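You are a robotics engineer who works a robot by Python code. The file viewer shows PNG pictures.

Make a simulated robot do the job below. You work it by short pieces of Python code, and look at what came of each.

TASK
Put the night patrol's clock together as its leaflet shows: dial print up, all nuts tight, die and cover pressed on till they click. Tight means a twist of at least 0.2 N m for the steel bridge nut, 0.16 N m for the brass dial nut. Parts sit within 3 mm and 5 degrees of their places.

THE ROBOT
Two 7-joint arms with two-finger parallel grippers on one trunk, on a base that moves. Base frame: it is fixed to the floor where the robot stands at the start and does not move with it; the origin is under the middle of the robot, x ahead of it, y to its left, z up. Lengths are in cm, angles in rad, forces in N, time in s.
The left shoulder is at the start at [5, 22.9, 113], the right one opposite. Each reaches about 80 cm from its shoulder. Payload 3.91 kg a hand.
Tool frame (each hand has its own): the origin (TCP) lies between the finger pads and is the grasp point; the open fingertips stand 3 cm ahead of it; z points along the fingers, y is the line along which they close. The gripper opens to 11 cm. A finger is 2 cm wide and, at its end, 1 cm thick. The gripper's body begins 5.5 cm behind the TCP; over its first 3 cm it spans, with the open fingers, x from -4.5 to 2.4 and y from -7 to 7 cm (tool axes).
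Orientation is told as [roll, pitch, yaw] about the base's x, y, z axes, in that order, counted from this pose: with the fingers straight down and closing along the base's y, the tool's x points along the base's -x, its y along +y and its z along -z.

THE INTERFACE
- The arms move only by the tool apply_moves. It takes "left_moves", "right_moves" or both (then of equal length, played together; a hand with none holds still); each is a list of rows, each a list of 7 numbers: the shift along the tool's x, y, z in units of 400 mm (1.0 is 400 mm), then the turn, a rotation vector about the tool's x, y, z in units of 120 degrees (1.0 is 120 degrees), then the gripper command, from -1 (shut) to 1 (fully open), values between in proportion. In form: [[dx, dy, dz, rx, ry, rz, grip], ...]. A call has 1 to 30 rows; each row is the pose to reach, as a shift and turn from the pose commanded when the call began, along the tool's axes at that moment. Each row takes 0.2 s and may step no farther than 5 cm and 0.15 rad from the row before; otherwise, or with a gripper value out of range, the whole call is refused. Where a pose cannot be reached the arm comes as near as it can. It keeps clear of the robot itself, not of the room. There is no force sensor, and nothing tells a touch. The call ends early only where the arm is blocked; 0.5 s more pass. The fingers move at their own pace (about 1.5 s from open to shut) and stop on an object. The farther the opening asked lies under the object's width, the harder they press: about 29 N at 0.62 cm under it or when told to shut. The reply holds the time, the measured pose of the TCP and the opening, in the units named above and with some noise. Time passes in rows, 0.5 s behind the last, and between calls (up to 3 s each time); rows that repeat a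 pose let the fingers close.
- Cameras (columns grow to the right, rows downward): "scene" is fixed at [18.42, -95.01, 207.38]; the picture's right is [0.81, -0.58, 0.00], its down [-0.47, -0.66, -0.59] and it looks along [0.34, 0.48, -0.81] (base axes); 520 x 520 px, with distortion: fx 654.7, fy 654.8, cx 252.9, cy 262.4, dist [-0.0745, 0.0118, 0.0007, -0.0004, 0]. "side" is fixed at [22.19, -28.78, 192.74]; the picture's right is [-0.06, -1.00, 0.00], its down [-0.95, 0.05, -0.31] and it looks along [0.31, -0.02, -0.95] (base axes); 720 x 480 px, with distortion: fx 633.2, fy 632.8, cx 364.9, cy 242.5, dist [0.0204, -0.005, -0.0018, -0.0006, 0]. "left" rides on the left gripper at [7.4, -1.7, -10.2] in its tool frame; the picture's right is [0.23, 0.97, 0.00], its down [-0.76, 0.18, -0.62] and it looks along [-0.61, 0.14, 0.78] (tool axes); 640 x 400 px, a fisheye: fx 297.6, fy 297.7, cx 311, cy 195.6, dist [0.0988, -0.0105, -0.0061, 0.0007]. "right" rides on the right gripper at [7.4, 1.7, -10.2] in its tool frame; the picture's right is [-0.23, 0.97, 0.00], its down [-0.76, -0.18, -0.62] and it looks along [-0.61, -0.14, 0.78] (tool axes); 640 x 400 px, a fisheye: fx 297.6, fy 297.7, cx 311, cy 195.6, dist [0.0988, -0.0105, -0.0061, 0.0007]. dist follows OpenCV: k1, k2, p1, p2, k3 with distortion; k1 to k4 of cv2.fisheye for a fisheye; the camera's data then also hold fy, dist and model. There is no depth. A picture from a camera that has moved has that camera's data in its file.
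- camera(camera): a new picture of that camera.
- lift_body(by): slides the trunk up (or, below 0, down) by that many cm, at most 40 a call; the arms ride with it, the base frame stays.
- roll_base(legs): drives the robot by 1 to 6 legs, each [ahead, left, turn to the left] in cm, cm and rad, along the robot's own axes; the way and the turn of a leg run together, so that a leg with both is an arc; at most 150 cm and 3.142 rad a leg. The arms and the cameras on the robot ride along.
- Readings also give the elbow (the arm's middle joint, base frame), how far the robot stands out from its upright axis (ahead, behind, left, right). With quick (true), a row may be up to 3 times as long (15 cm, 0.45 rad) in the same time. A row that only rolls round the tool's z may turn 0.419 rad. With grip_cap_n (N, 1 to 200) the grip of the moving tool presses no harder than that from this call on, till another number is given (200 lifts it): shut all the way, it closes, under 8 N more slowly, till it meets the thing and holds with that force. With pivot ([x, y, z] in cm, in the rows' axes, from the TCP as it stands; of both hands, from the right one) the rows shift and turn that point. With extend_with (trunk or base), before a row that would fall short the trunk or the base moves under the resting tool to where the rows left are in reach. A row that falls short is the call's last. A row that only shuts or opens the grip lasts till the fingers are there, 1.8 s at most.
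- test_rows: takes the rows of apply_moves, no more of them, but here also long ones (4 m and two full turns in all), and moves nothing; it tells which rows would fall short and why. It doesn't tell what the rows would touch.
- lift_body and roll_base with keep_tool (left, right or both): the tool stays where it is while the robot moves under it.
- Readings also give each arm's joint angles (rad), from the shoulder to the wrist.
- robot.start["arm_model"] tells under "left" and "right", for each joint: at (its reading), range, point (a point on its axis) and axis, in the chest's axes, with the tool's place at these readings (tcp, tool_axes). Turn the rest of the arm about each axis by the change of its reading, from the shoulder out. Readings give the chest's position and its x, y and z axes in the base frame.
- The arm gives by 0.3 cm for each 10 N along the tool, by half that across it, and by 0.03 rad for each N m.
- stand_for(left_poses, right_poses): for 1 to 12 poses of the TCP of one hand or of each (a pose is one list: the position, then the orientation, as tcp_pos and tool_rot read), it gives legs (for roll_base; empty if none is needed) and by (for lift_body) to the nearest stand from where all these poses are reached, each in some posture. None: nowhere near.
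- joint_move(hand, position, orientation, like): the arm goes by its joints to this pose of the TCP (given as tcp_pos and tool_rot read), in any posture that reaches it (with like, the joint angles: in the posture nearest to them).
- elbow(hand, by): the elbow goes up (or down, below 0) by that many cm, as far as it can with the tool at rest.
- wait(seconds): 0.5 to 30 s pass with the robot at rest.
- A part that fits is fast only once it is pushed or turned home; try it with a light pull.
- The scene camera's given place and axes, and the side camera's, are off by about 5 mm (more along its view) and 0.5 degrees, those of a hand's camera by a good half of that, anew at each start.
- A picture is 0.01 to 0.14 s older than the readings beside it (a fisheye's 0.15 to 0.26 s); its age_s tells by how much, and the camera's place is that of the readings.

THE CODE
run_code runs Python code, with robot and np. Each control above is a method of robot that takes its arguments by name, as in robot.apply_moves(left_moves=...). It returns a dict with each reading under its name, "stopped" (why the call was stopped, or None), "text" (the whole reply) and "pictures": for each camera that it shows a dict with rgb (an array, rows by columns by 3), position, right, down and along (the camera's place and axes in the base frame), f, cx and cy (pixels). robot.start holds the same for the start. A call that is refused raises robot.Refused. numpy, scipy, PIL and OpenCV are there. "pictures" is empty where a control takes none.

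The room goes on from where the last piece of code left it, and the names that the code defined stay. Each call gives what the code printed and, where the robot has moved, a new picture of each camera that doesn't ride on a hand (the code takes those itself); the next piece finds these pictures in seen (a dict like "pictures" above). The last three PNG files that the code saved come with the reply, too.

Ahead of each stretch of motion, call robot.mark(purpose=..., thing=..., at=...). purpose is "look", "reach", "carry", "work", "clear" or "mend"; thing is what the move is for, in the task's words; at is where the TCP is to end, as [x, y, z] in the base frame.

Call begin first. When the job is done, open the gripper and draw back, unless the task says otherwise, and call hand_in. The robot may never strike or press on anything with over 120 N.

Request:
begin()

```text
The code runs in /workdir/runs/start0.
time_s: 0.0
left_tcp_pos: [35.28, -0.07, 114.28]
left_tool_rot: [0.0, 0.0, 0.0]
left_opening: 10.99
left_joint angles: [1.878, 0.232, -1.248, 1.712, -1.199, 1.901, -1.55]
left_elbow: [33.98, 27.98, 123.2]
right_tcp_pos: [28.94, -29.86, 117.23]
right_tool_rot: [-0.001, 0.0, -0.001]
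right_opening: 10.98
right_joint angles: [0.0, 2.108, 0.602, 2.087, -0.803, 1.742, -2.386]
right_elbow: [6.55, -49.02, 129.83]
trunk travel left (down, up): [-35.0, 15.3]
robot x, y, heading: [0.17, -0.13, 0.001]
stands out: [41.0, 29.5, 34.1, 56.4]
chest position: [-0.05, 0.0, 113.07]
chest axes: [[1.0, 0.0, 0.0], [0.0, 1.0, 0.0], [0.0, 0.0, 1.0]]
at 0 s; pictures: scene, side
```

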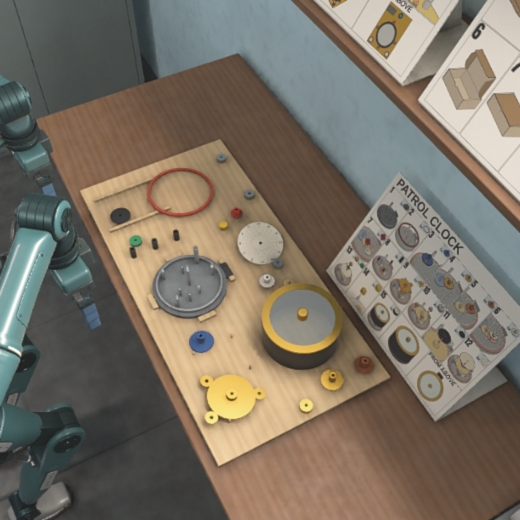

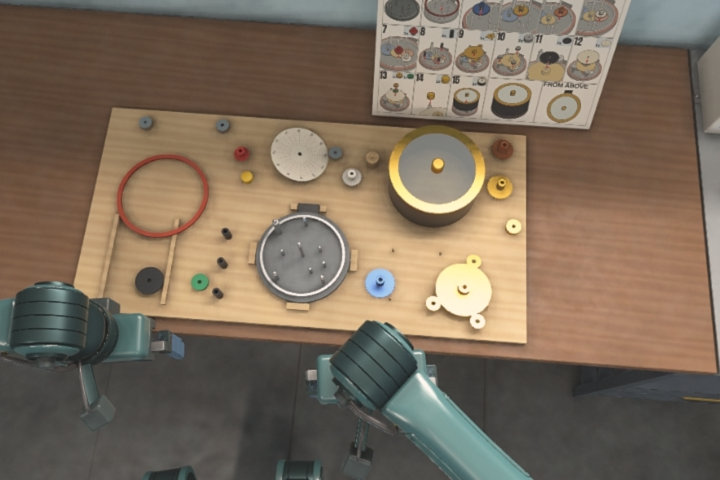

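```python
from PIL import Image
import cv2
print(robot.start.keys())
print({k:v for k,v in robot.start.items() if k not in('pictures','text')})
P={}
for c in ['scene','side','left','right']:
    r=robot.camera(camera=c)
    p=r['pictures'][c]; P[c]=p
    print(c,{k:v for k,v in p.items() if k!='rgb'})
    Image.fromarray(p['rgb']).save(f'{c}0.png')
def crop(img,x0,y0,x1,y1,s,name):
    a=cv2.resize(np.ascontiguousarray(img[y0:y1,x0:x1]),None,fx=s,fy=s,interpolation=cv2.INTER_CUBIC)
    Image.fromarray(a).save(name)
crop(P['side']['rgb'],365,0,635,135,5,'leaf_side.png')
Image.fromarray(P['left']['rgb']).save('l.png');Image.fromarray(P['right']['rgb']).save('r.png')
```

```text
dict_keys(['stopped', 'text', 'time_s', 'left_tcp_pos', 'left_tool_rot', 'left_opening', 'left_joint angles', 'left_elbow', 'right_tcp_pos', 'right_tool_rot', 'right_opening', 'right_joint angles', 'right_elbow', 'trunk travel left (down, up)', 'robot x, y, heading', 'stands out', 'chest position', 'chest axes', 'pictures', 'arm_model'])
{'stopped': None, 'time_s': 0.0, 'left_tcp_pos': [35.28, -0.07, 114.28], 'left_tool_rot': [0.0, 0.0, 0.0], 'left_opening': 10.99, 'left_joint angles': [1.878, 0.232, -1.248, 1.712, -1.199, 1.901, -1.55], 'left_elbow': [33.98, 27.98, 123.2], 'right_tcp_pos': [28.94, -29.86, 117.23], 'right_tool_rot': [-0.001, 0.0, -0.001], 'right_opening': 10.98, 'right_joint angles': [0.0, 2.108, 0.602, 2.087, -0.803, 1.742, -2.386], 'right_elbow': [6.55, -49.02, 129.83], 'trunk travel left (down, up)': [-35.0, 15.3], 'robot x, y, heading': [0.17, -0.13, 0.001], 'stands out': [41.0, 29.5, 34.1, 56.4], 'chest position': [-0.05, 0.0, 113.07], 'chest axes': [[1.0, 0.0, 0.0], [0.0, 1.0, 0.0], [0.0, 0.0, 1.0]], 'arm_model': {'left': {'at': [1.87815, 0.23195, -1.24756, 1.71199, -1.19904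, 1.90049, -1.54933], 'range': [[-1.15192, 2.96706], [-0.40143, 2.56563], [-2.56563, 2.56563], [0.03491, 2.51327], [-2.86234, 2.86234], [-2.00713, 2.00713], [-3.00197, 3.00197]], 'point': [[5.0, 16.46, 0.0], [5.0, 22.9, 0.0], [13.63, 25.04, 2.74], [33.98, 28.18, 9.87], [35.65, 19.29, 13.66], [35.24, 0.0, 20.26], [35.24, 0.0, 14.76]], 'axis': [[0.0, -1.0, 0.0], [-0.3026, 0.0, 0.9531], [-0.9276, -0.2299, -0.2945], [0.3565, -0.3092, -0.8816], [0.0201, 0.946, -0.3236], [0.9998, -0.0213, -0.0002], [0.0002, -0.0001, 1.0]], 'slides': [False, False, False, False, False, False, False], 'tcp': [35.24, 0.0, 1.26], 'tool_axes': [[-1.0, -0.0003, 0.0002], [-0.0003, 1.0, 0.0001], [-0.0002, 0.0001, -1.0]]}, 'right': {'at': [-0.0007, 2.10749, 0.60144, 2.08689, -0.80303, 1.74097, -2.38499], 'range': [[-1.15192, 2.96706], [-0.40143, 2.56563], [-2.56563, 2.56563], [0.03491, 2.51327], [-2.86234, 2.86234], [-2.00713, 2.00713], [-3.00197, 3.00197]], 'point': [[5.0, -16.46, 0.0], [5.0, -22.9, 0.0], [5.0, -30.89, 4.76], [6.66, -48.96, 16.82], [14.36, -43.68, 19.82], [28.99, -29.9, 23.29], [28.99, -29.9, 17.79]], 'axis': [[0.0, -1.0, 0.0], [-1.0, 0.0, 0.0006], [0.0003, -0.8594, 0.5113], [-0.5653, 0.4216, 0.709], [0.7172, 0.6758, 0.1701], [-0.6857, 0.7279, -0.0001], [0.0006, 0.0004, -1.0]], 'slides': [False, False, False, False, False, False, False], 'tcp': [29.0, -29.89, 4.29], 'tool_axes': [[-1.0, 0.001, -0.0006], [0.001, 1.0, 0.0004], [0.0006, 0.0004, -1.0]]}}}
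scene {'position': array([ 18.42, -95.01, 207.38]), 'right': array([ 0.811, -0.585,  0.   ]), 'down': array([-0.4729, -0.6556, -0.5887]), 'along': array([ 0.3444,  0.4775, -0.8083]), 'f': 654.7, 'cx': 252.9, 'cy': 262.4, 'fy': 654.8, 'dist': array([-0.0745,  0.0118,  0.0007, -0.0004,  0.    ]), 'model': 'radial', 'age_s': 0.059}
side {'position': array([ 22.19, -28.78, 192.74]), 'right': array([-0.0576, -0.9983,  0.    ]), 'down': array([-0.9497,  0.0548, -0.3083]), 'along': array([ 0.3078, -0.0177, -0.9513]), 'f': 633.2, 'cx': 364.9, 'cy': 242.5, 'fy': 632.8, 'dist': array([ 0.0204, -0.005 , -0.0018, -0.0006,  0.    ]), 'model': 'radial', 'age_s': 0.085}
left {'position': array([ 27.8 ,  -1.74, 124.48]), 'right': array([-2.269e-01,  9.739e-01, -9.000e-04]), 'down': array([0.7616, 0.178 , 0.6231]), 'along': array([ 0.607 ,  0.1407, -0.7821]), 'f': 297.6, 'cx': 311.0, 'cy': 195.6, 'fy': 297.7, 'dist': array([ 0.0988, -0.0105, -0.0061,  0.0007]), 'model': 'fisheye', 'age_s': 0.233}
right {'position': array([ 21.65, -28.19, 127.5 ]), 'right': array([0.2293, 0.9733, 0.0014]), 'down': array([ 0.761 , -0.1802,  0.6232]), 'along': array([ 0.6069, -0.1418, -0.7821]), 'f': 297.6, 'cx': 311.0, 'cy': 195.6, 'fy': 297.7, 'dist': array([ 0.0988, -0.0105, -0.0061,  0.0007]), 'model': 'fisheye', 'age_s': 0.202}
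at 0 s; pictures: leaf_side.png, l.png, r.png
```

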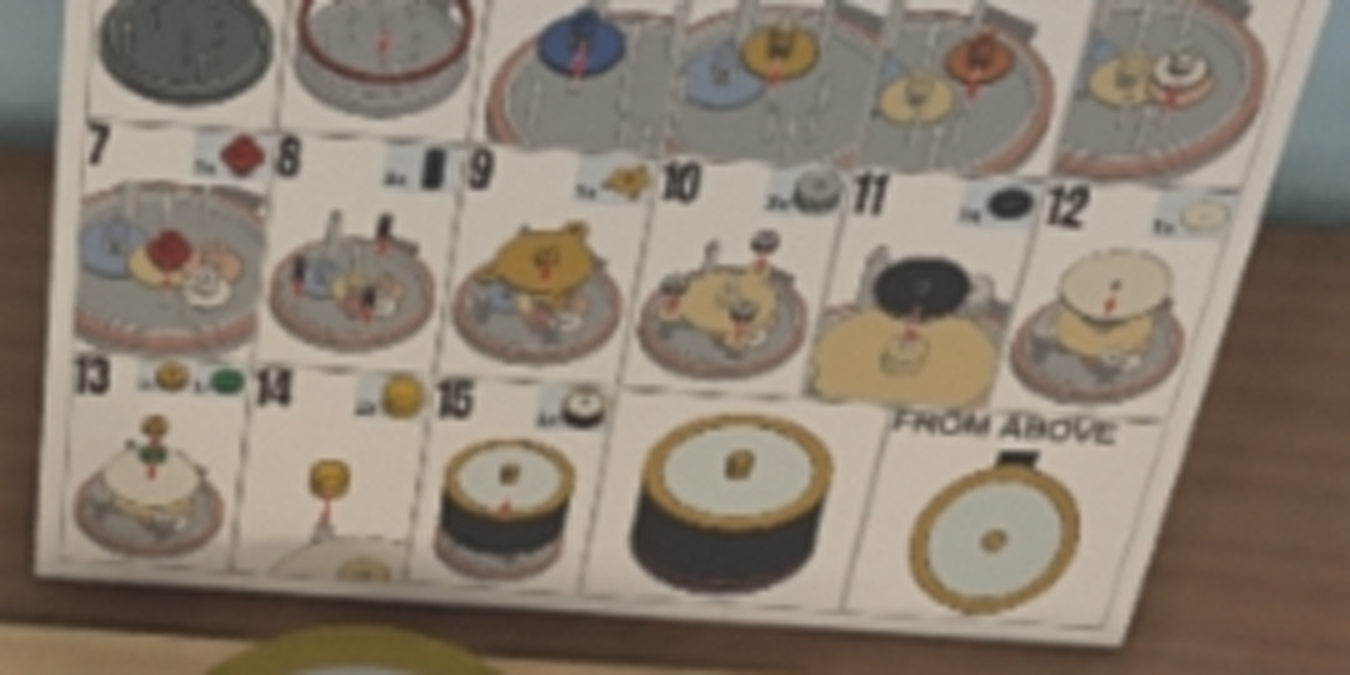

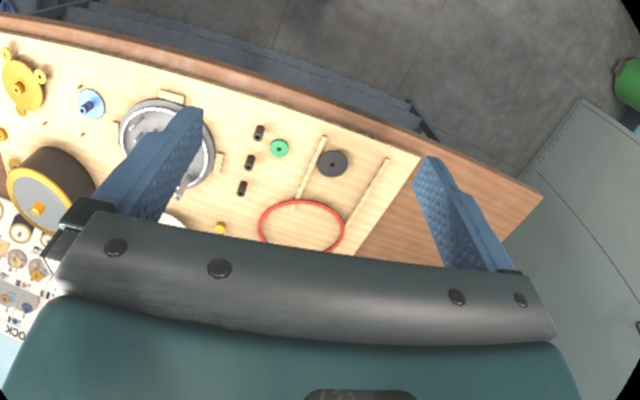

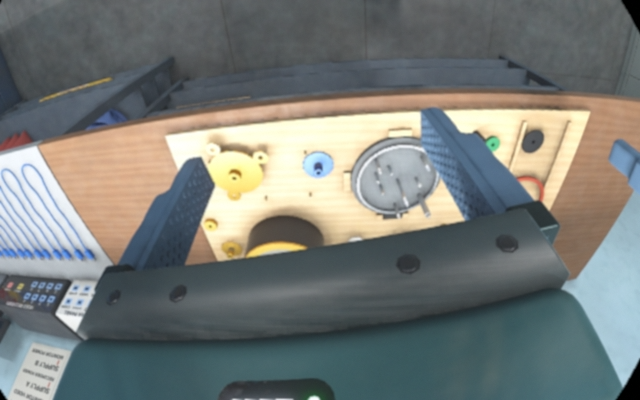

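```python
def avg(c,n=8):
    ims=[]
    for i in range(n):
        p=robot.camera(camera=c)['pictures'][c]; ims.append(p['rgb'].astype(np.float32))
    q=dict(p); q['rgb']=np.clip(np.mean(ims,0),0,255).round().astype(np.uint8); return q
S0=avg('scene',10); D0=avg('side',10)
crop(S0['rgb'],320,165,520,425,5,'leaf_scene.png')
crop(D0['rgb'],70,100,330,340,5,'a.png')
crop(D0['rgb'],300,110,540,350,5,'b.png')
```

```text
at 0 s; pictures: leaf_scene.png, a.png, b.png
```

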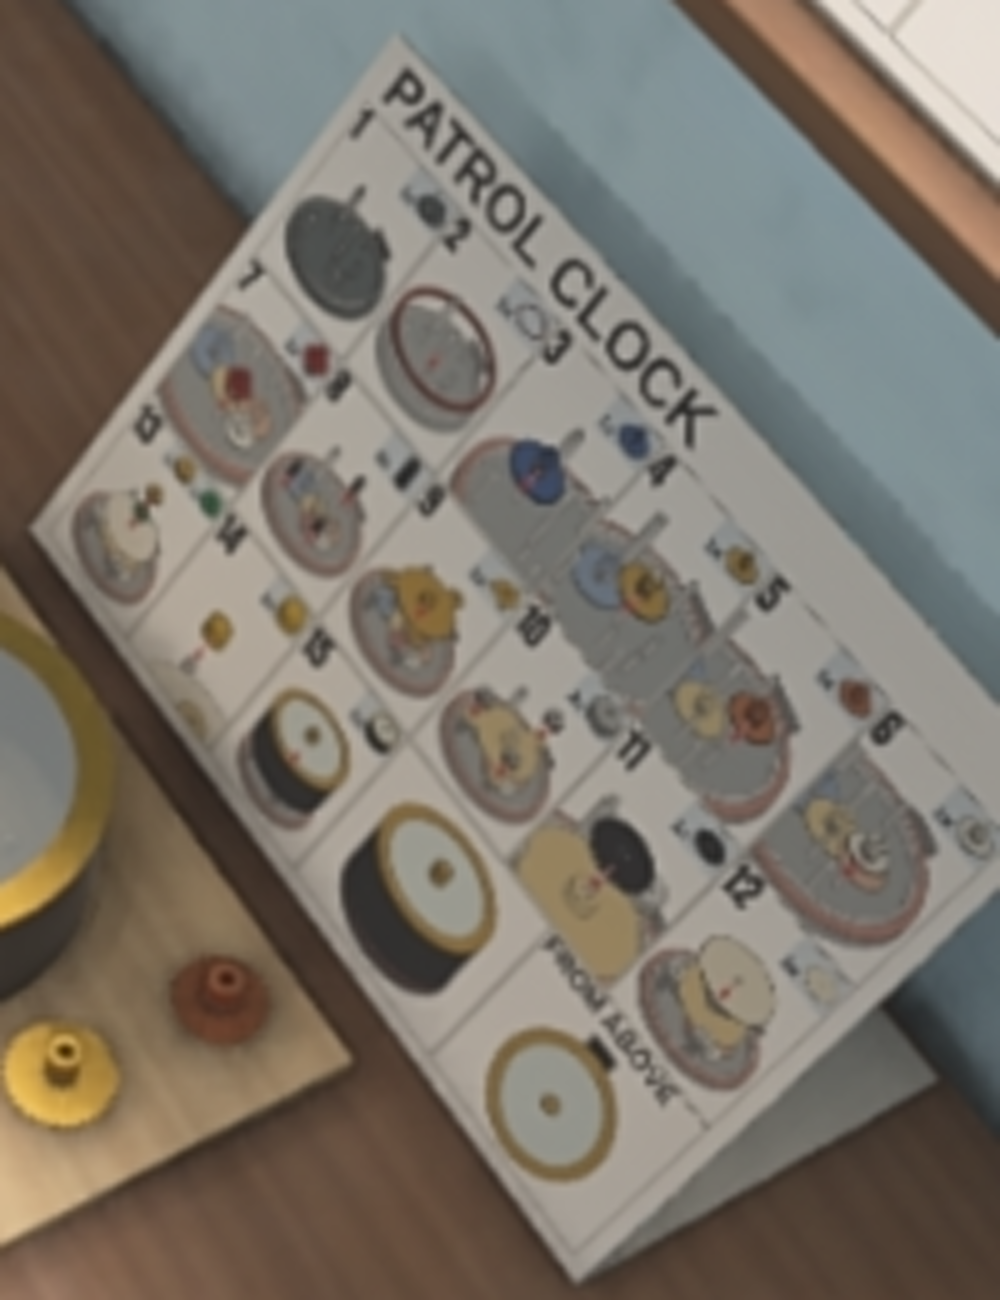

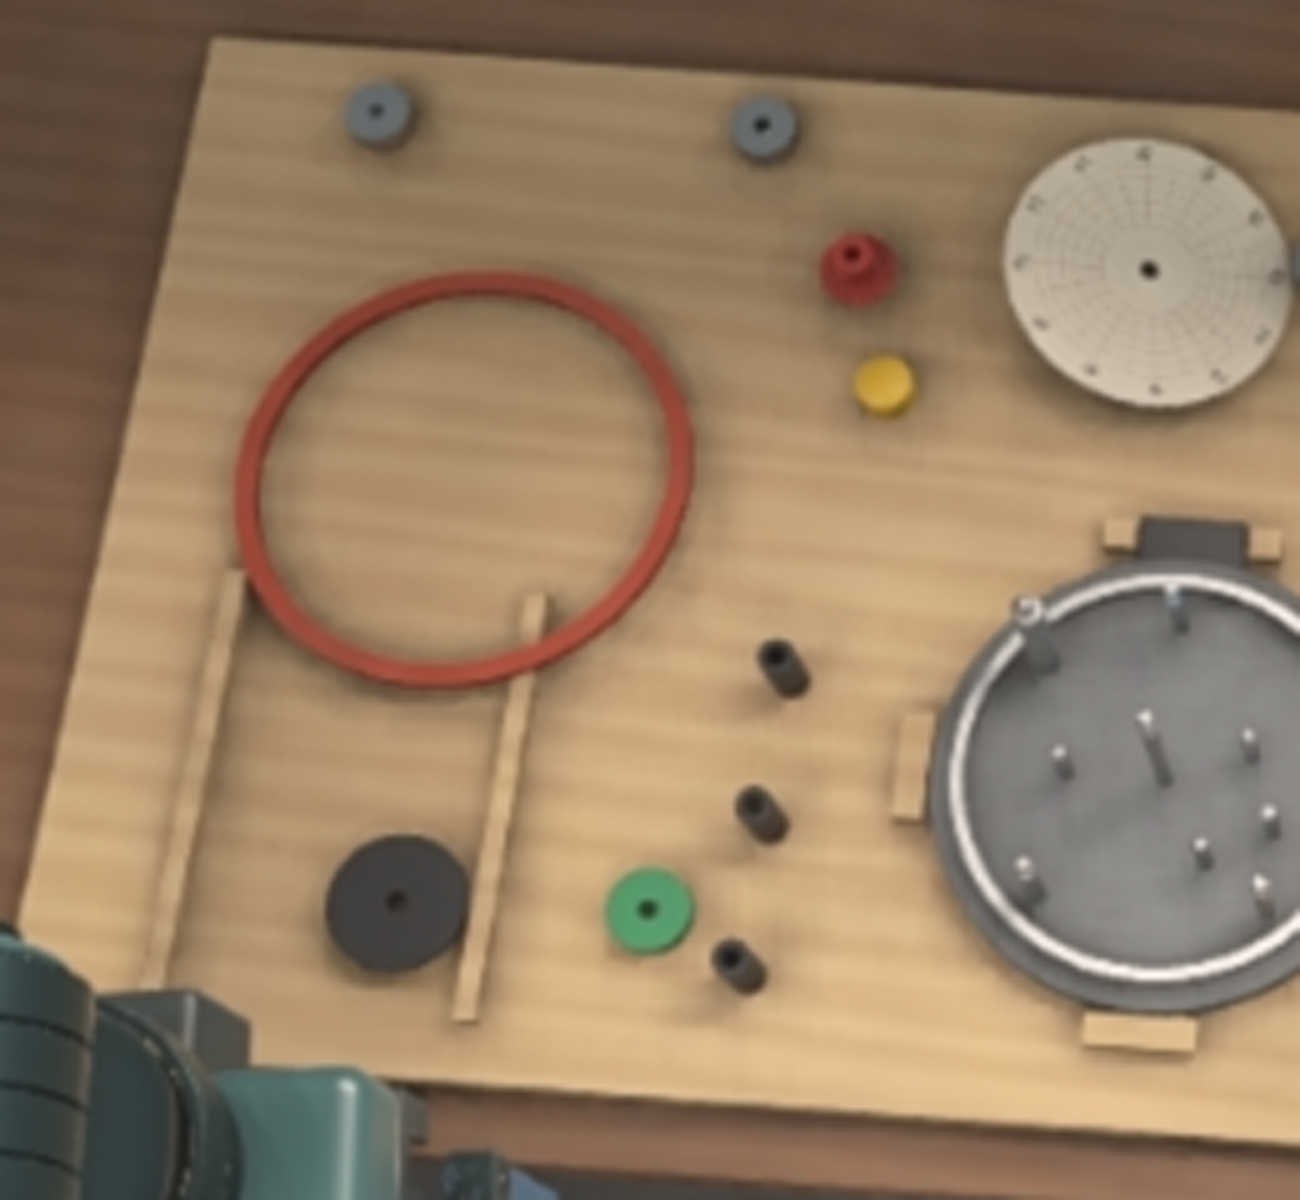

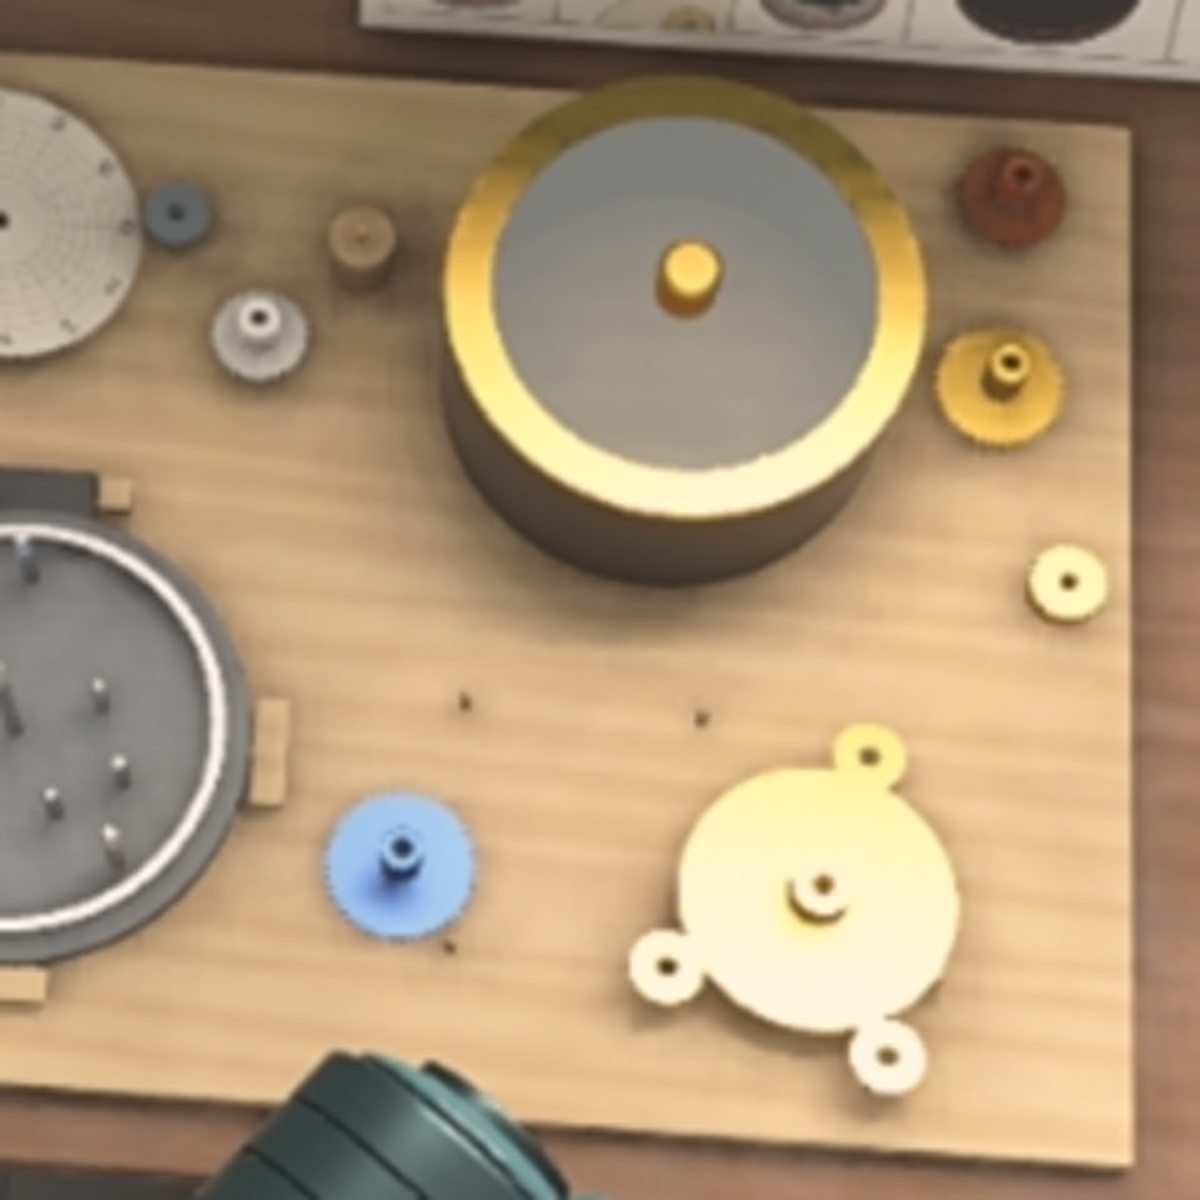

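```python
from scipy.optimize import least_squares
from scipy.spatial.transform import Rotation as Rot
np.set_printoptions(precision=3,suppress=True,linewidth=160)
def camR(p):
    R=np.array([p['right'],p['down'],p['along']],float)
    u,s,vt=np.linalg.svd(R); return u@vt
def proj(p,X):
    X=np.atleast_2d(np.asarray(X,float)); c=(X-p['position'])@camR(p).T
    d=p['dist']
    if p['model']=='fisheye':
        r=np.hypot(c[:,0],c[:,1]); th=np.arctan2(r,c[:,2])
        td=th*(1+d[0]*th**2+d[1]*th**4+d[2]*th**6+d[3]*th**8)
        s=td/np.maximum(r,1e-9); x=c[:,0]*s;y=c[:,1]*s
    else:
        a=c[:,0]/c[:,2];b=c[:,1]/c[:,2];r2=a*a+b*b
        k=1+d[0]*r2+d[1]*r2**2+d[4]*r2**3
        x=a*k+2*d[2]*a*b+d[3]*(r2+2*a*a); y=b*k+d[2]*(r2+2*b*b)+2*d[3]*a*b
    return np.stack([p['f']*x+p['cx'],p['fy']*y+p['cy']],1)
def ray(p,uv):
    uv=np.atleast_2d(np.asarray(uv,float)); d=np.array(p['dist'],float)
    if p['model']=='fisheye':
        x=(uv[:,0]-p['cx'])/p['f'];y=(uv[:,1]-p['cy'])/p['fy'];td=np.hypot(x,y);th=td.copy()
        for i in range(20):
            f=th*(1+d[0]*th**2+d[1]*th**4+d[2]*th**6+d[3]*th**8)-td
            th-=f/(1+3*d[0]*th**2+5*d[1]*th**4+7*d[2]*th**6+9*d[3]*th**8)
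        s=np.sin(th)/np.maximum(td,1e-9); c=np.stack([x*s,y*s,np.cos(th)],1)
    else:
        K=np.array([[p['f'],0,p['cx']],[0,p['fy'],p['cy']],[0,0,1]])
        n=cv2.undistortPoints(uv.reshape(-1,1,2),K,d).reshape(-1,2)
        c=np.c_[n,np.ones(len(n))]; c/=np.linalg.norm(c,axis=1)[:,None]
    return c@camR(p)
def onz(p,uv,z):
    r=ray(p,uv); t=(z-p['position'][2])/r[:,2]; return np.squeeze(p['position']+r*t[:,None])
def tri(obs):
    A=np.zeros((3,3));b=np.zeros(3)
    for p,uv in obs:
        r=ray(p,uv)[0];M=np.eye(3)-np.outer(r,r);A+=M;b+=M@p['position']
    X=np.linalg.solve(A,b)
    return X,[ (proj(p,X)[0]-uv).round(1).tolist() for p,uv in obs]
def cropg(img,x0,y0,x1,y1,s,name,step=10,pts=None,gain=1.0,gamma=1.0):
    a=np.ascontiguousarray(img[y0:y1,x0:x1]).astype(np.float32)
    a=np.clip(255*(a*gain/255)**gamma,0,255)
    a=np.clip(cv2.resize(a,None,fx=s,fy=s,interpolation=cv2.INTER_CUBIC),0,255).astype(np.uint8)
    for x in range((x0//step+1)*step,x1,step):
        u=int(round((x-x0+.5)*s-.5)); cv2.line(a,(u,0),(u,8),(255,0,255),1); cv2.putText(a,str(x),(u-12,20),0,.38,(255,0,255),1)
    for y in range((y0//step+1)*step,y1,step):
        v=int(round((y-y0+.5)*s-.5)); cv2.line(a,(0,v),(8,v),(255,0,255),1); cv2.putText(a,str(y),(10,v+4),0,.38,(255,0,255),1)
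    if pts is not None:
        for q in np.atleast_2d(pts):
            cv2.circle(a,(int(round((q[0]-x0+.5)*s-.5)),int(round((q[1]-y0+.5)*s-.5))),1,(0,255,0),-1)
    if name: Image.fromarray(a).save(name)
    return a
cropg(S0['rgb'],70,130,290,290,6,'a.png')
cropg(S0['rgb'],135,235,295,365,8,'b.png')
cropg(S0['rgb'],180,270,400,470,6,'c.png')
```

```text
at 0 s; pictures: a.png, b.png, c.png
```

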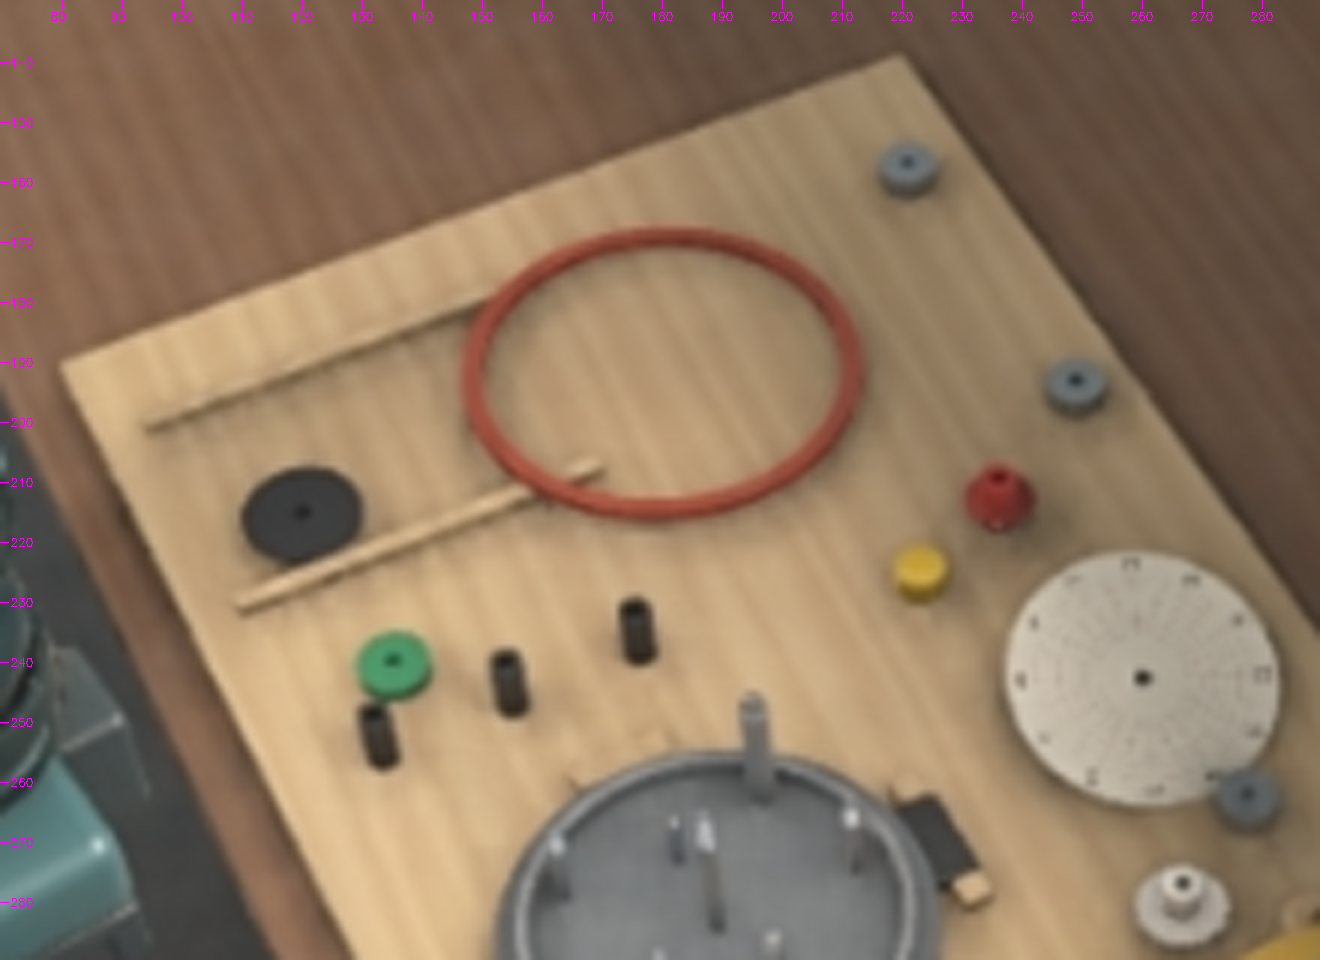

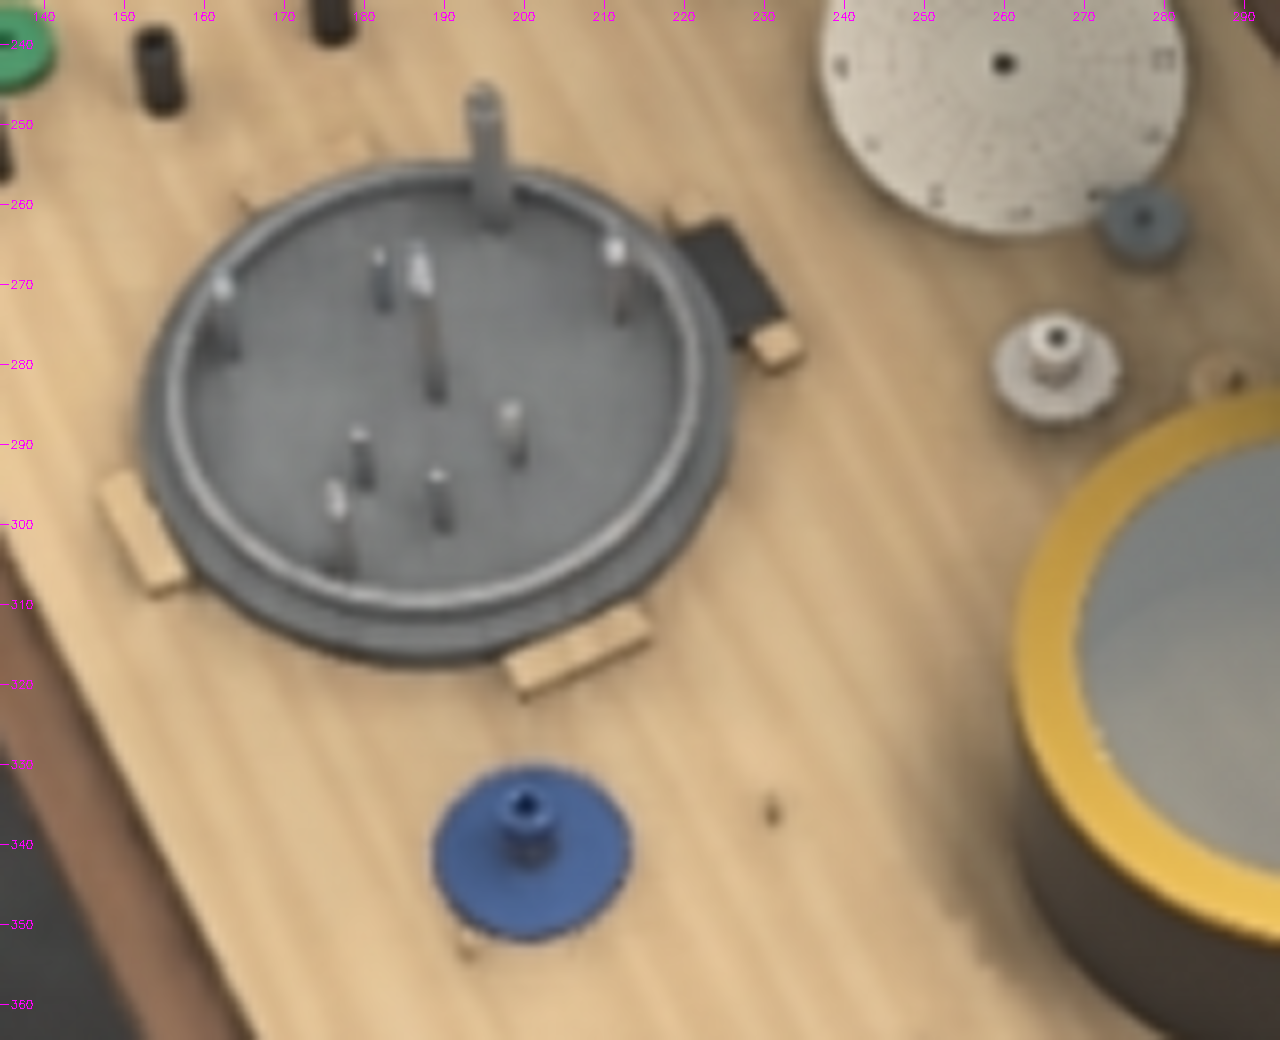

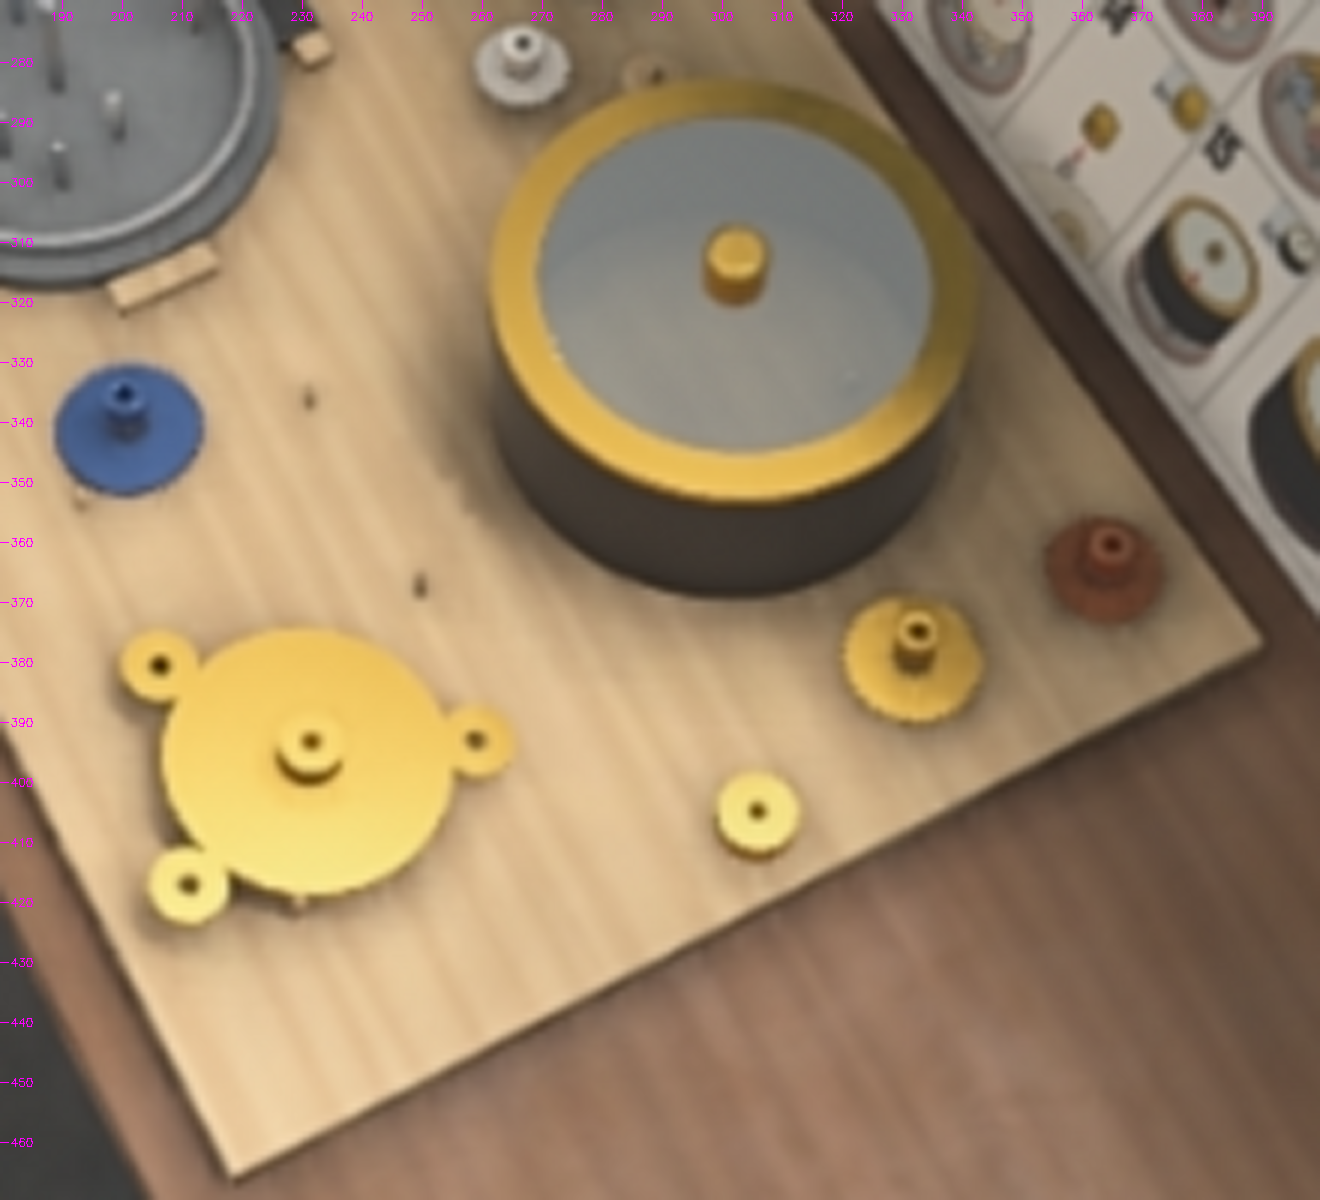

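```python
def sa(u,v): return (70+(u+.5)/5-.5,100+(v+.5)/5-.5)   # side crop a
def sb(u,v): return (300+(u+.5)/5-.5,110+(v+.5)/5-.5)
def ca(u,v): return (70+(u+.5)/6-.5,130+(v+.5)/6-.5)
def cb(u,v): return (135+(u+.5)/8-.5,235+(v+.5)/8-.5)
def cc(u,v): return (180+(u+.5)/6-.5,270+(v+.5)/6-.5)
F={
'cornerFL':(sa(213,38),ca(903,54)),
'cornerFR':(sb(1131,128),cc(1263,641)),
'cornerNR':(sb(1132,1164),cc(232,1178)),
'nut1':(sa(377,110),ca(907,162)),
'nut2':(sa(762,125),ca(1075,380)),
'nut3':(sb(176,213),ca(1247,794)),
'red':(sa(852,254),ca(998,477)),
'die':(sa(884,382),ca(920,566)),
'dial':(sa(1149,270),ca(1143,678)),
'black':(sa(396,901),ca(302,512)),
'green':(sa(647,909),ca(393,660)),
'sp1':(sa(776,655),ca(634,608)),
'sp2':(sa(753,803),ca(506,660)),
'sp3':(sa(730,956),ca(374,713)),
'white':(sb(259,318),ca(1183,884)),
'blue':(sb(401,848),cb(526,805)),
'yellow':(sb(1010,362),cc(918,632)),
'copper':(sb(1022,174),cc(1111,544)),
'bnut':(sb(1068,581),cc(757,811)),
'bridge':(sb(823,884),cc(311,741)),
'brA':(sb(869,756),cc(476,740)),
'brB':(sb(667,966),cc(160,665)),
'brC':(sb(887,1056),cc(189,884)),
'knob':(sb(690,267),cc(736,253)),
'arbor':(sa(1145,716),cb(417,250)),
'post':(sa(1027,606),cb(483,95)),
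'pilF':(sa(1172,592),cb(615,243)),
'pilL':(sa(1023,864),cb(221,278)),
'pilR':(sa(1260,883),cb(335,486)),
'p1':(sa(1059,753),cb(379,255)),
'p2':(sa(1248,738),cb(511,407)),
'p3':(sa(1269,813),cb(437,474)),
'p4':(sa(1201,846),cb(359,432)),
'arborB':(sa(1164,780),cb(436,398)),
'peg1':(sb(464,700),cb(772,806)),
}
T0={}
for k,(a,b) in F.items():
    X,e=tri([(D0,np.array(a)),(S0,np.array(b))]); T0[k]=X; print(k,X,e)
```

```text
cornerFL [87.429 16.055 84.658] [[-0.3, -1.3], [-0.6, 0.7]]
cornerFR [ 76.953 -62.62   84.129] [[0.0, 0.2], [0.1, -0.1]]
cornerNR [ 37.595 -57.323  84.142] [[0.1, 0.9], [0.6, -0.5]]
nut1 [83.106  9.153 86.035] [[-0.2, -0.8], [-0.4, 0.5]]
nut2 [81.822 -5.21  85.728] [[-0.1, -0.6], [-0.3, 0.3]]
nut3 [ 74.979 -26.192  85.44 ] [[-0.0, -0.3], [-0.2, 0.2]]
red [75.376 -8.929 87.465] [[-0.1, -0.6], [-0.3, 0.3]]
die [70.917 -9.811 85.895] [[-0.1, -0.6], [-0.3, 0.3]]
dial [ 74.81  -19.638  85.974] [[-0.0, -0.3], [-0.2, 0.2]]
black [52.114  6.972 86.213] [[-0.0, -0.6], [-0.3, 0.3]]
green [51.41  -1.604 85.915] [[-0.0, -0.6], [-0.3, 0.3]]
sp1 [59.823 -6.382 87.848] [[-0.0, -0.6], [-0.3, 0.3]]
sp2 [54.459 -5.64  87.814] [[-0.0, -0.5], [-0.3, 0.3]]
sp3 [49.023 -4.954 87.91 ] [[-0.0, -0.4], [-0.2, 0.2]]
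white [ 69.766 -29.062  87.134] [[-0.0, -0.2], [-0.1, 0.1]]
blue [ 49.562 -32.922  87.229] [[-0.0, -0.1], [-0.0, 0.0]]
yellow [ 66.469 -56.157  86.794] [[0.0, 0.4], [0.3, -0.2]]
copper [ 73.944 -57.513  86.83 ] [[0.0, 0.3], [0.2, -0.2]]
bnut [ 58.504 -57.584  85.257] [[0.0, 0.4], [0.2, -0.2]]
bridge [ 47.537 -47.367  86.68 ] [[0.0, 0.2], [0.2, -0.1]]
brA [ 52.558 -49.831  84.736] [[0.0, 0.3], [0.2, -0.1]]
brB [ 45.127 -41.826  86.019] [[0.0, 0.2], [0.1, -0.1]]
brC [ 41.541 -48.997  86.136] [[0.0, 0.3], [0.2, -0.1]]
knob [ 67.73  -43.866  93.791] [[0.0, 0.2], [0.1, -0.1]]
arbor [ 55.136 -19.656  92.723] [[-0.0, -0.0], [-0.0, 0.0]]
post [ 59.662 -15.687  91.848] [[-0.0, -0.5], [-0.3, 0.3]]
pilF [ 60.818 -20.389  89.219] [[-0.0, -0.3], [-0.2, 0.1]]
pilL [ 51.242 -15.106  89.4  ] [[-0.0, -0.2], [-0.1, 0.1]]
pilR [ 50.017 -23.097  89.873] [[-0.0, -0.4], [-0.2, 0.2]]
p1 [ 55.528 -16.244  88.232] [[-0.0, -0.5], [-0.3, 0.3]]
p2 [ 55.684 -22.786  88.327] [[-0.0, -0.6], [-0.4, 0.3]]
p3 [ 52.914 -23.408  88.268] [[-0.0, -0.4], [-0.2, 0.2]]
p4 [ 51.877 -21.046  88.337] [[-0.0, -0.5], [-0.3, 0.2]]
arborB [ 55.088 -19.613  85.58 ] [[-0.0, -0.1], [-0.1, 0.1]]
peg1 [ 55.481 -35.609  84.925] [[-0.0, -0.1], [-0.1, 0.1]]
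at 0 s; pictures: none, as the robot has not moved
```

```python
cropg(S0['rgb'],0,190,240,520,4,'a.png',step=20,gamma=.7)
cropg(D0['rgb'],0,260,720,480,2,'b.png',step=40,gamma=.7)
print('edge',onz(D0,[[200,335],[450,354],[700,371]],83.5))
for uv in [(170,472),(300,462)]:
    print(uv,[onz(D0,uv,z) for z in (10,45,80,100)])
for uv in [(70,490),(83,432),(40,410)]:
    print(uv,[onz(S0,uv,z) for z in (5,25,45,60)])
lp=[[83.1,9.15,88.5,0,0,0],[81.8,-5.2,88.5,0,0,0],[55.1,-19.6,90,0,0,0],[55.1,-19.6,102,0,0,0],[52,7,88,0,0,0]]
rp=[[73.9,-57.5,88.5,0,0,0],[75,-26,88,0,0,0],[55.1,-19.6,90,0,0,0],[55.1,-19.6,106,0,0,0],[47.5,-47,88,0,0,0]]
print(robot.stand_for(left_poses=lp,right_poses=rp))
```

```text
edge [[ 42.365  -1.39   83.5  ]
 [ 36.601 -44.232  83.5  ]
 [ 31.342 -86.182  83.5  ]]
(170, 472) [array([19.061, 24.213, 10.   ]), array([19.661, 14.063, 45.   ]), array([20.26 ,  3.914, 80.   ]), array([ 20.602,  -1.886, 100.   ])]
(300, 462) [array([ 19.515, -10.929,  10.   ]), array([ 20.028, -14.348,  45.   ]), array([ 20.54 , -17.767,  80.   ]), array([ 20.833, -19.721, 100.   ])]
(70, 490) [array([  8.067, -12.892,   5.   ]), array([  9.091, -21.007,  25.   ]), array([ 10.114, -29.122,  45.   ]), array([ 10.881, -35.209,  60.   ])]
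(83, 432) [array([20.183,  1.605,  5.   ]), array([20.008, -7.943, 25.   ]), array([ 19.834, -17.491,  45.   ]), array([ 19.704, -24.652,  60.   ])]
(40, 410) [array([11.988, 16.75 ,  5.   ]), array([12.623,  5.706, 25.   ]), array([13.259, -5.339, 45.   ]), array([ 13.736, -13.622,  60.   ])]
{'stopped': None, 'text': 'legs: None\nby: None', 'legs': None, 'by': None, 'pictures': {}}
at 0 s; pictures: scene, side, a.png, b.png
```

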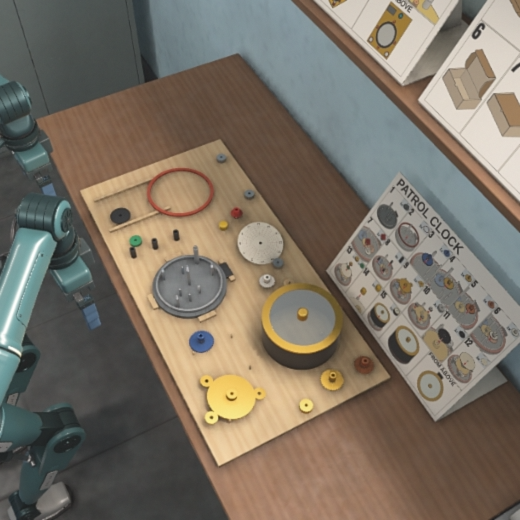

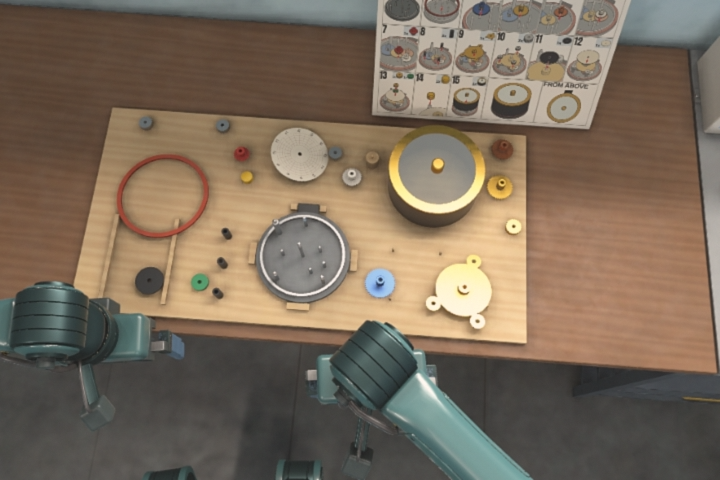

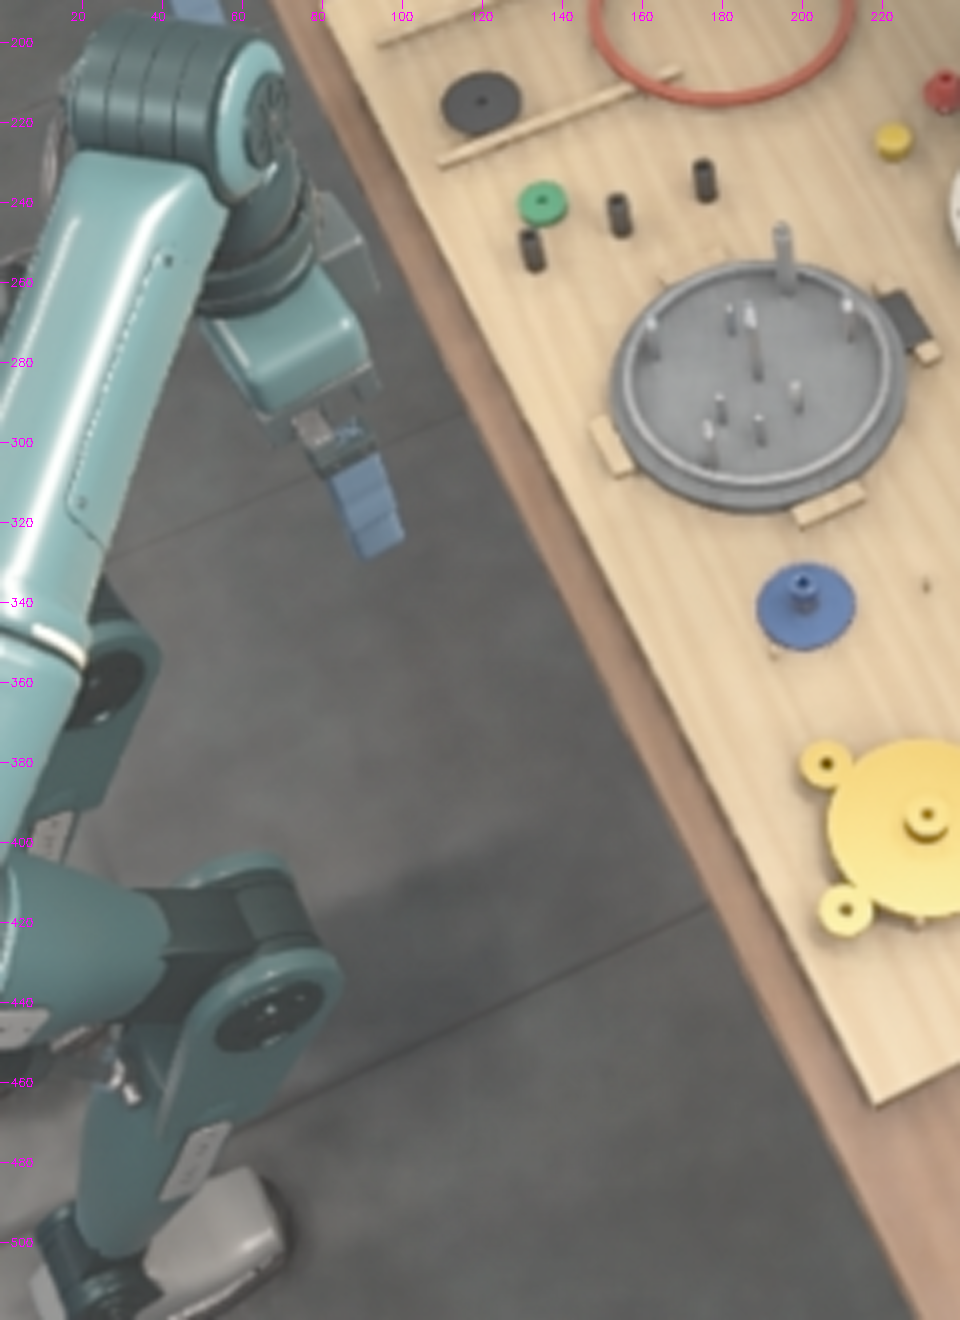

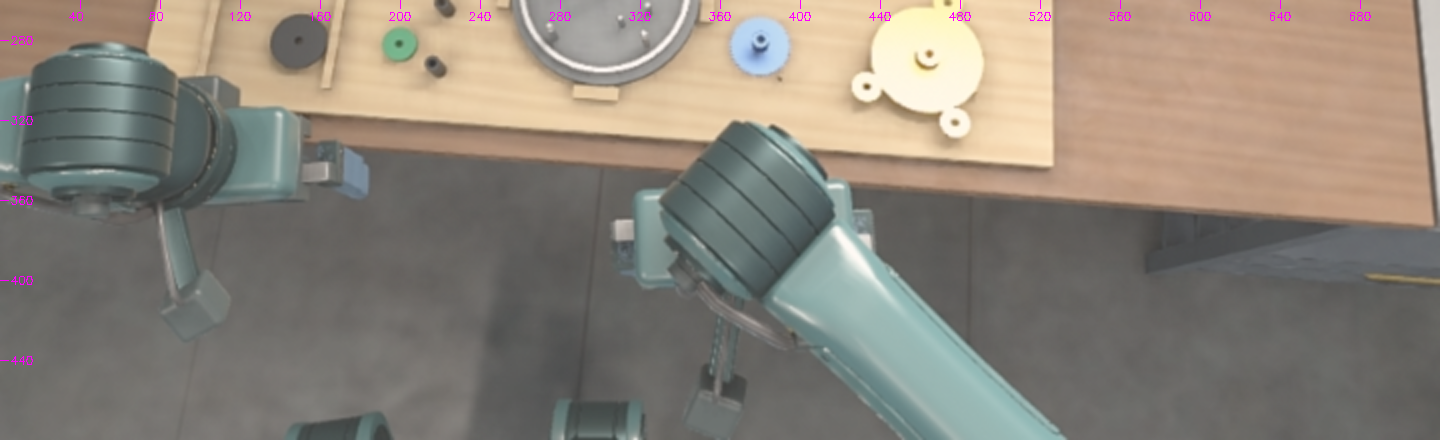

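```python
L0=avg('left',6); R0=avg('right',6)
cropg(L0['rgb'],0,0,640,260,2,'a.png',step=40,gamma=.6)
cropg(R0['rgb'],0,0,640,260,2,'b.png',step=40,gamma=.6)
AM=robot.start['arm_model']
def fk(h,q):
    m=AM[h]; R=np.eye(3); t=np.zeros(3); pts=[]
    for i in range(7):
        a=np.array(m['axis'][i]);a=a/np.linalg.norm(a);p=np.array(m['point'][i])
        pts.append(R@p+t)
        Ri=Rot.from_rotvec(a*(q[i]-m['at'][i])).as_matrix()
        t=R@(p-Ri@p)+t; R=R@Ri
    return R@np.array(m['tcp'])+t, R@np.array(m['tool_axes']).T, np.array(pts)
RD=np.diag([-1.,1,-1])
def rpy2R(r): return Rot.from_euler('xyz',r).as_matrix()@RD
def R2rpy(R): return Rot.from_matrix(R@RD).as_euler('xyz')
for h in ('left','right'):
    print(fk(h,AM[h]['at'])[0]); p=np.array(AM[h]['point']); print(np.linalg.norm(p[3]-p[1]),np.linalg.norm(p[5]-p[3]))
for a in ([[83.1,9.15,88.5,0,0,0]],[[81.8,-5.2,88.5,0,0,0],[55.1,-19.6,90,0,0,0]],[[83.1,9.15,88.5,0,0,0],[81.8,-5.2,88.5,0,0,0],[55.1,-19.6,90,0,0,0]]):
    print(robot.stand_for(left_poses=a)['text'])
print(robot.stand_for(right_poses=rp)['text'])
```

```text
[35.24  0.    1.26]
31.066633226019196 30.060806709068874
[ 29.   -29.89   4.29]
31.061094636216545 30.062824218625902
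legs: [[22.5, 0.0, 0.0], [0.0, 0.0, -0.524]]
by: 0.0
legs: [[22.5, 0.0, 0.0], [0.0, 0.0, -0.524]]
by: 0.0
legs: [[22.5, 0.0, 0.0], [0.0, 0.0, -0.524]]
by: 0.0
legs: [[15.0, -15.0, 0.0], [0.0, 0.0, 0.524]]
by: 0.0
at 0 s; pictures: scene, side, a.png, b.png
```

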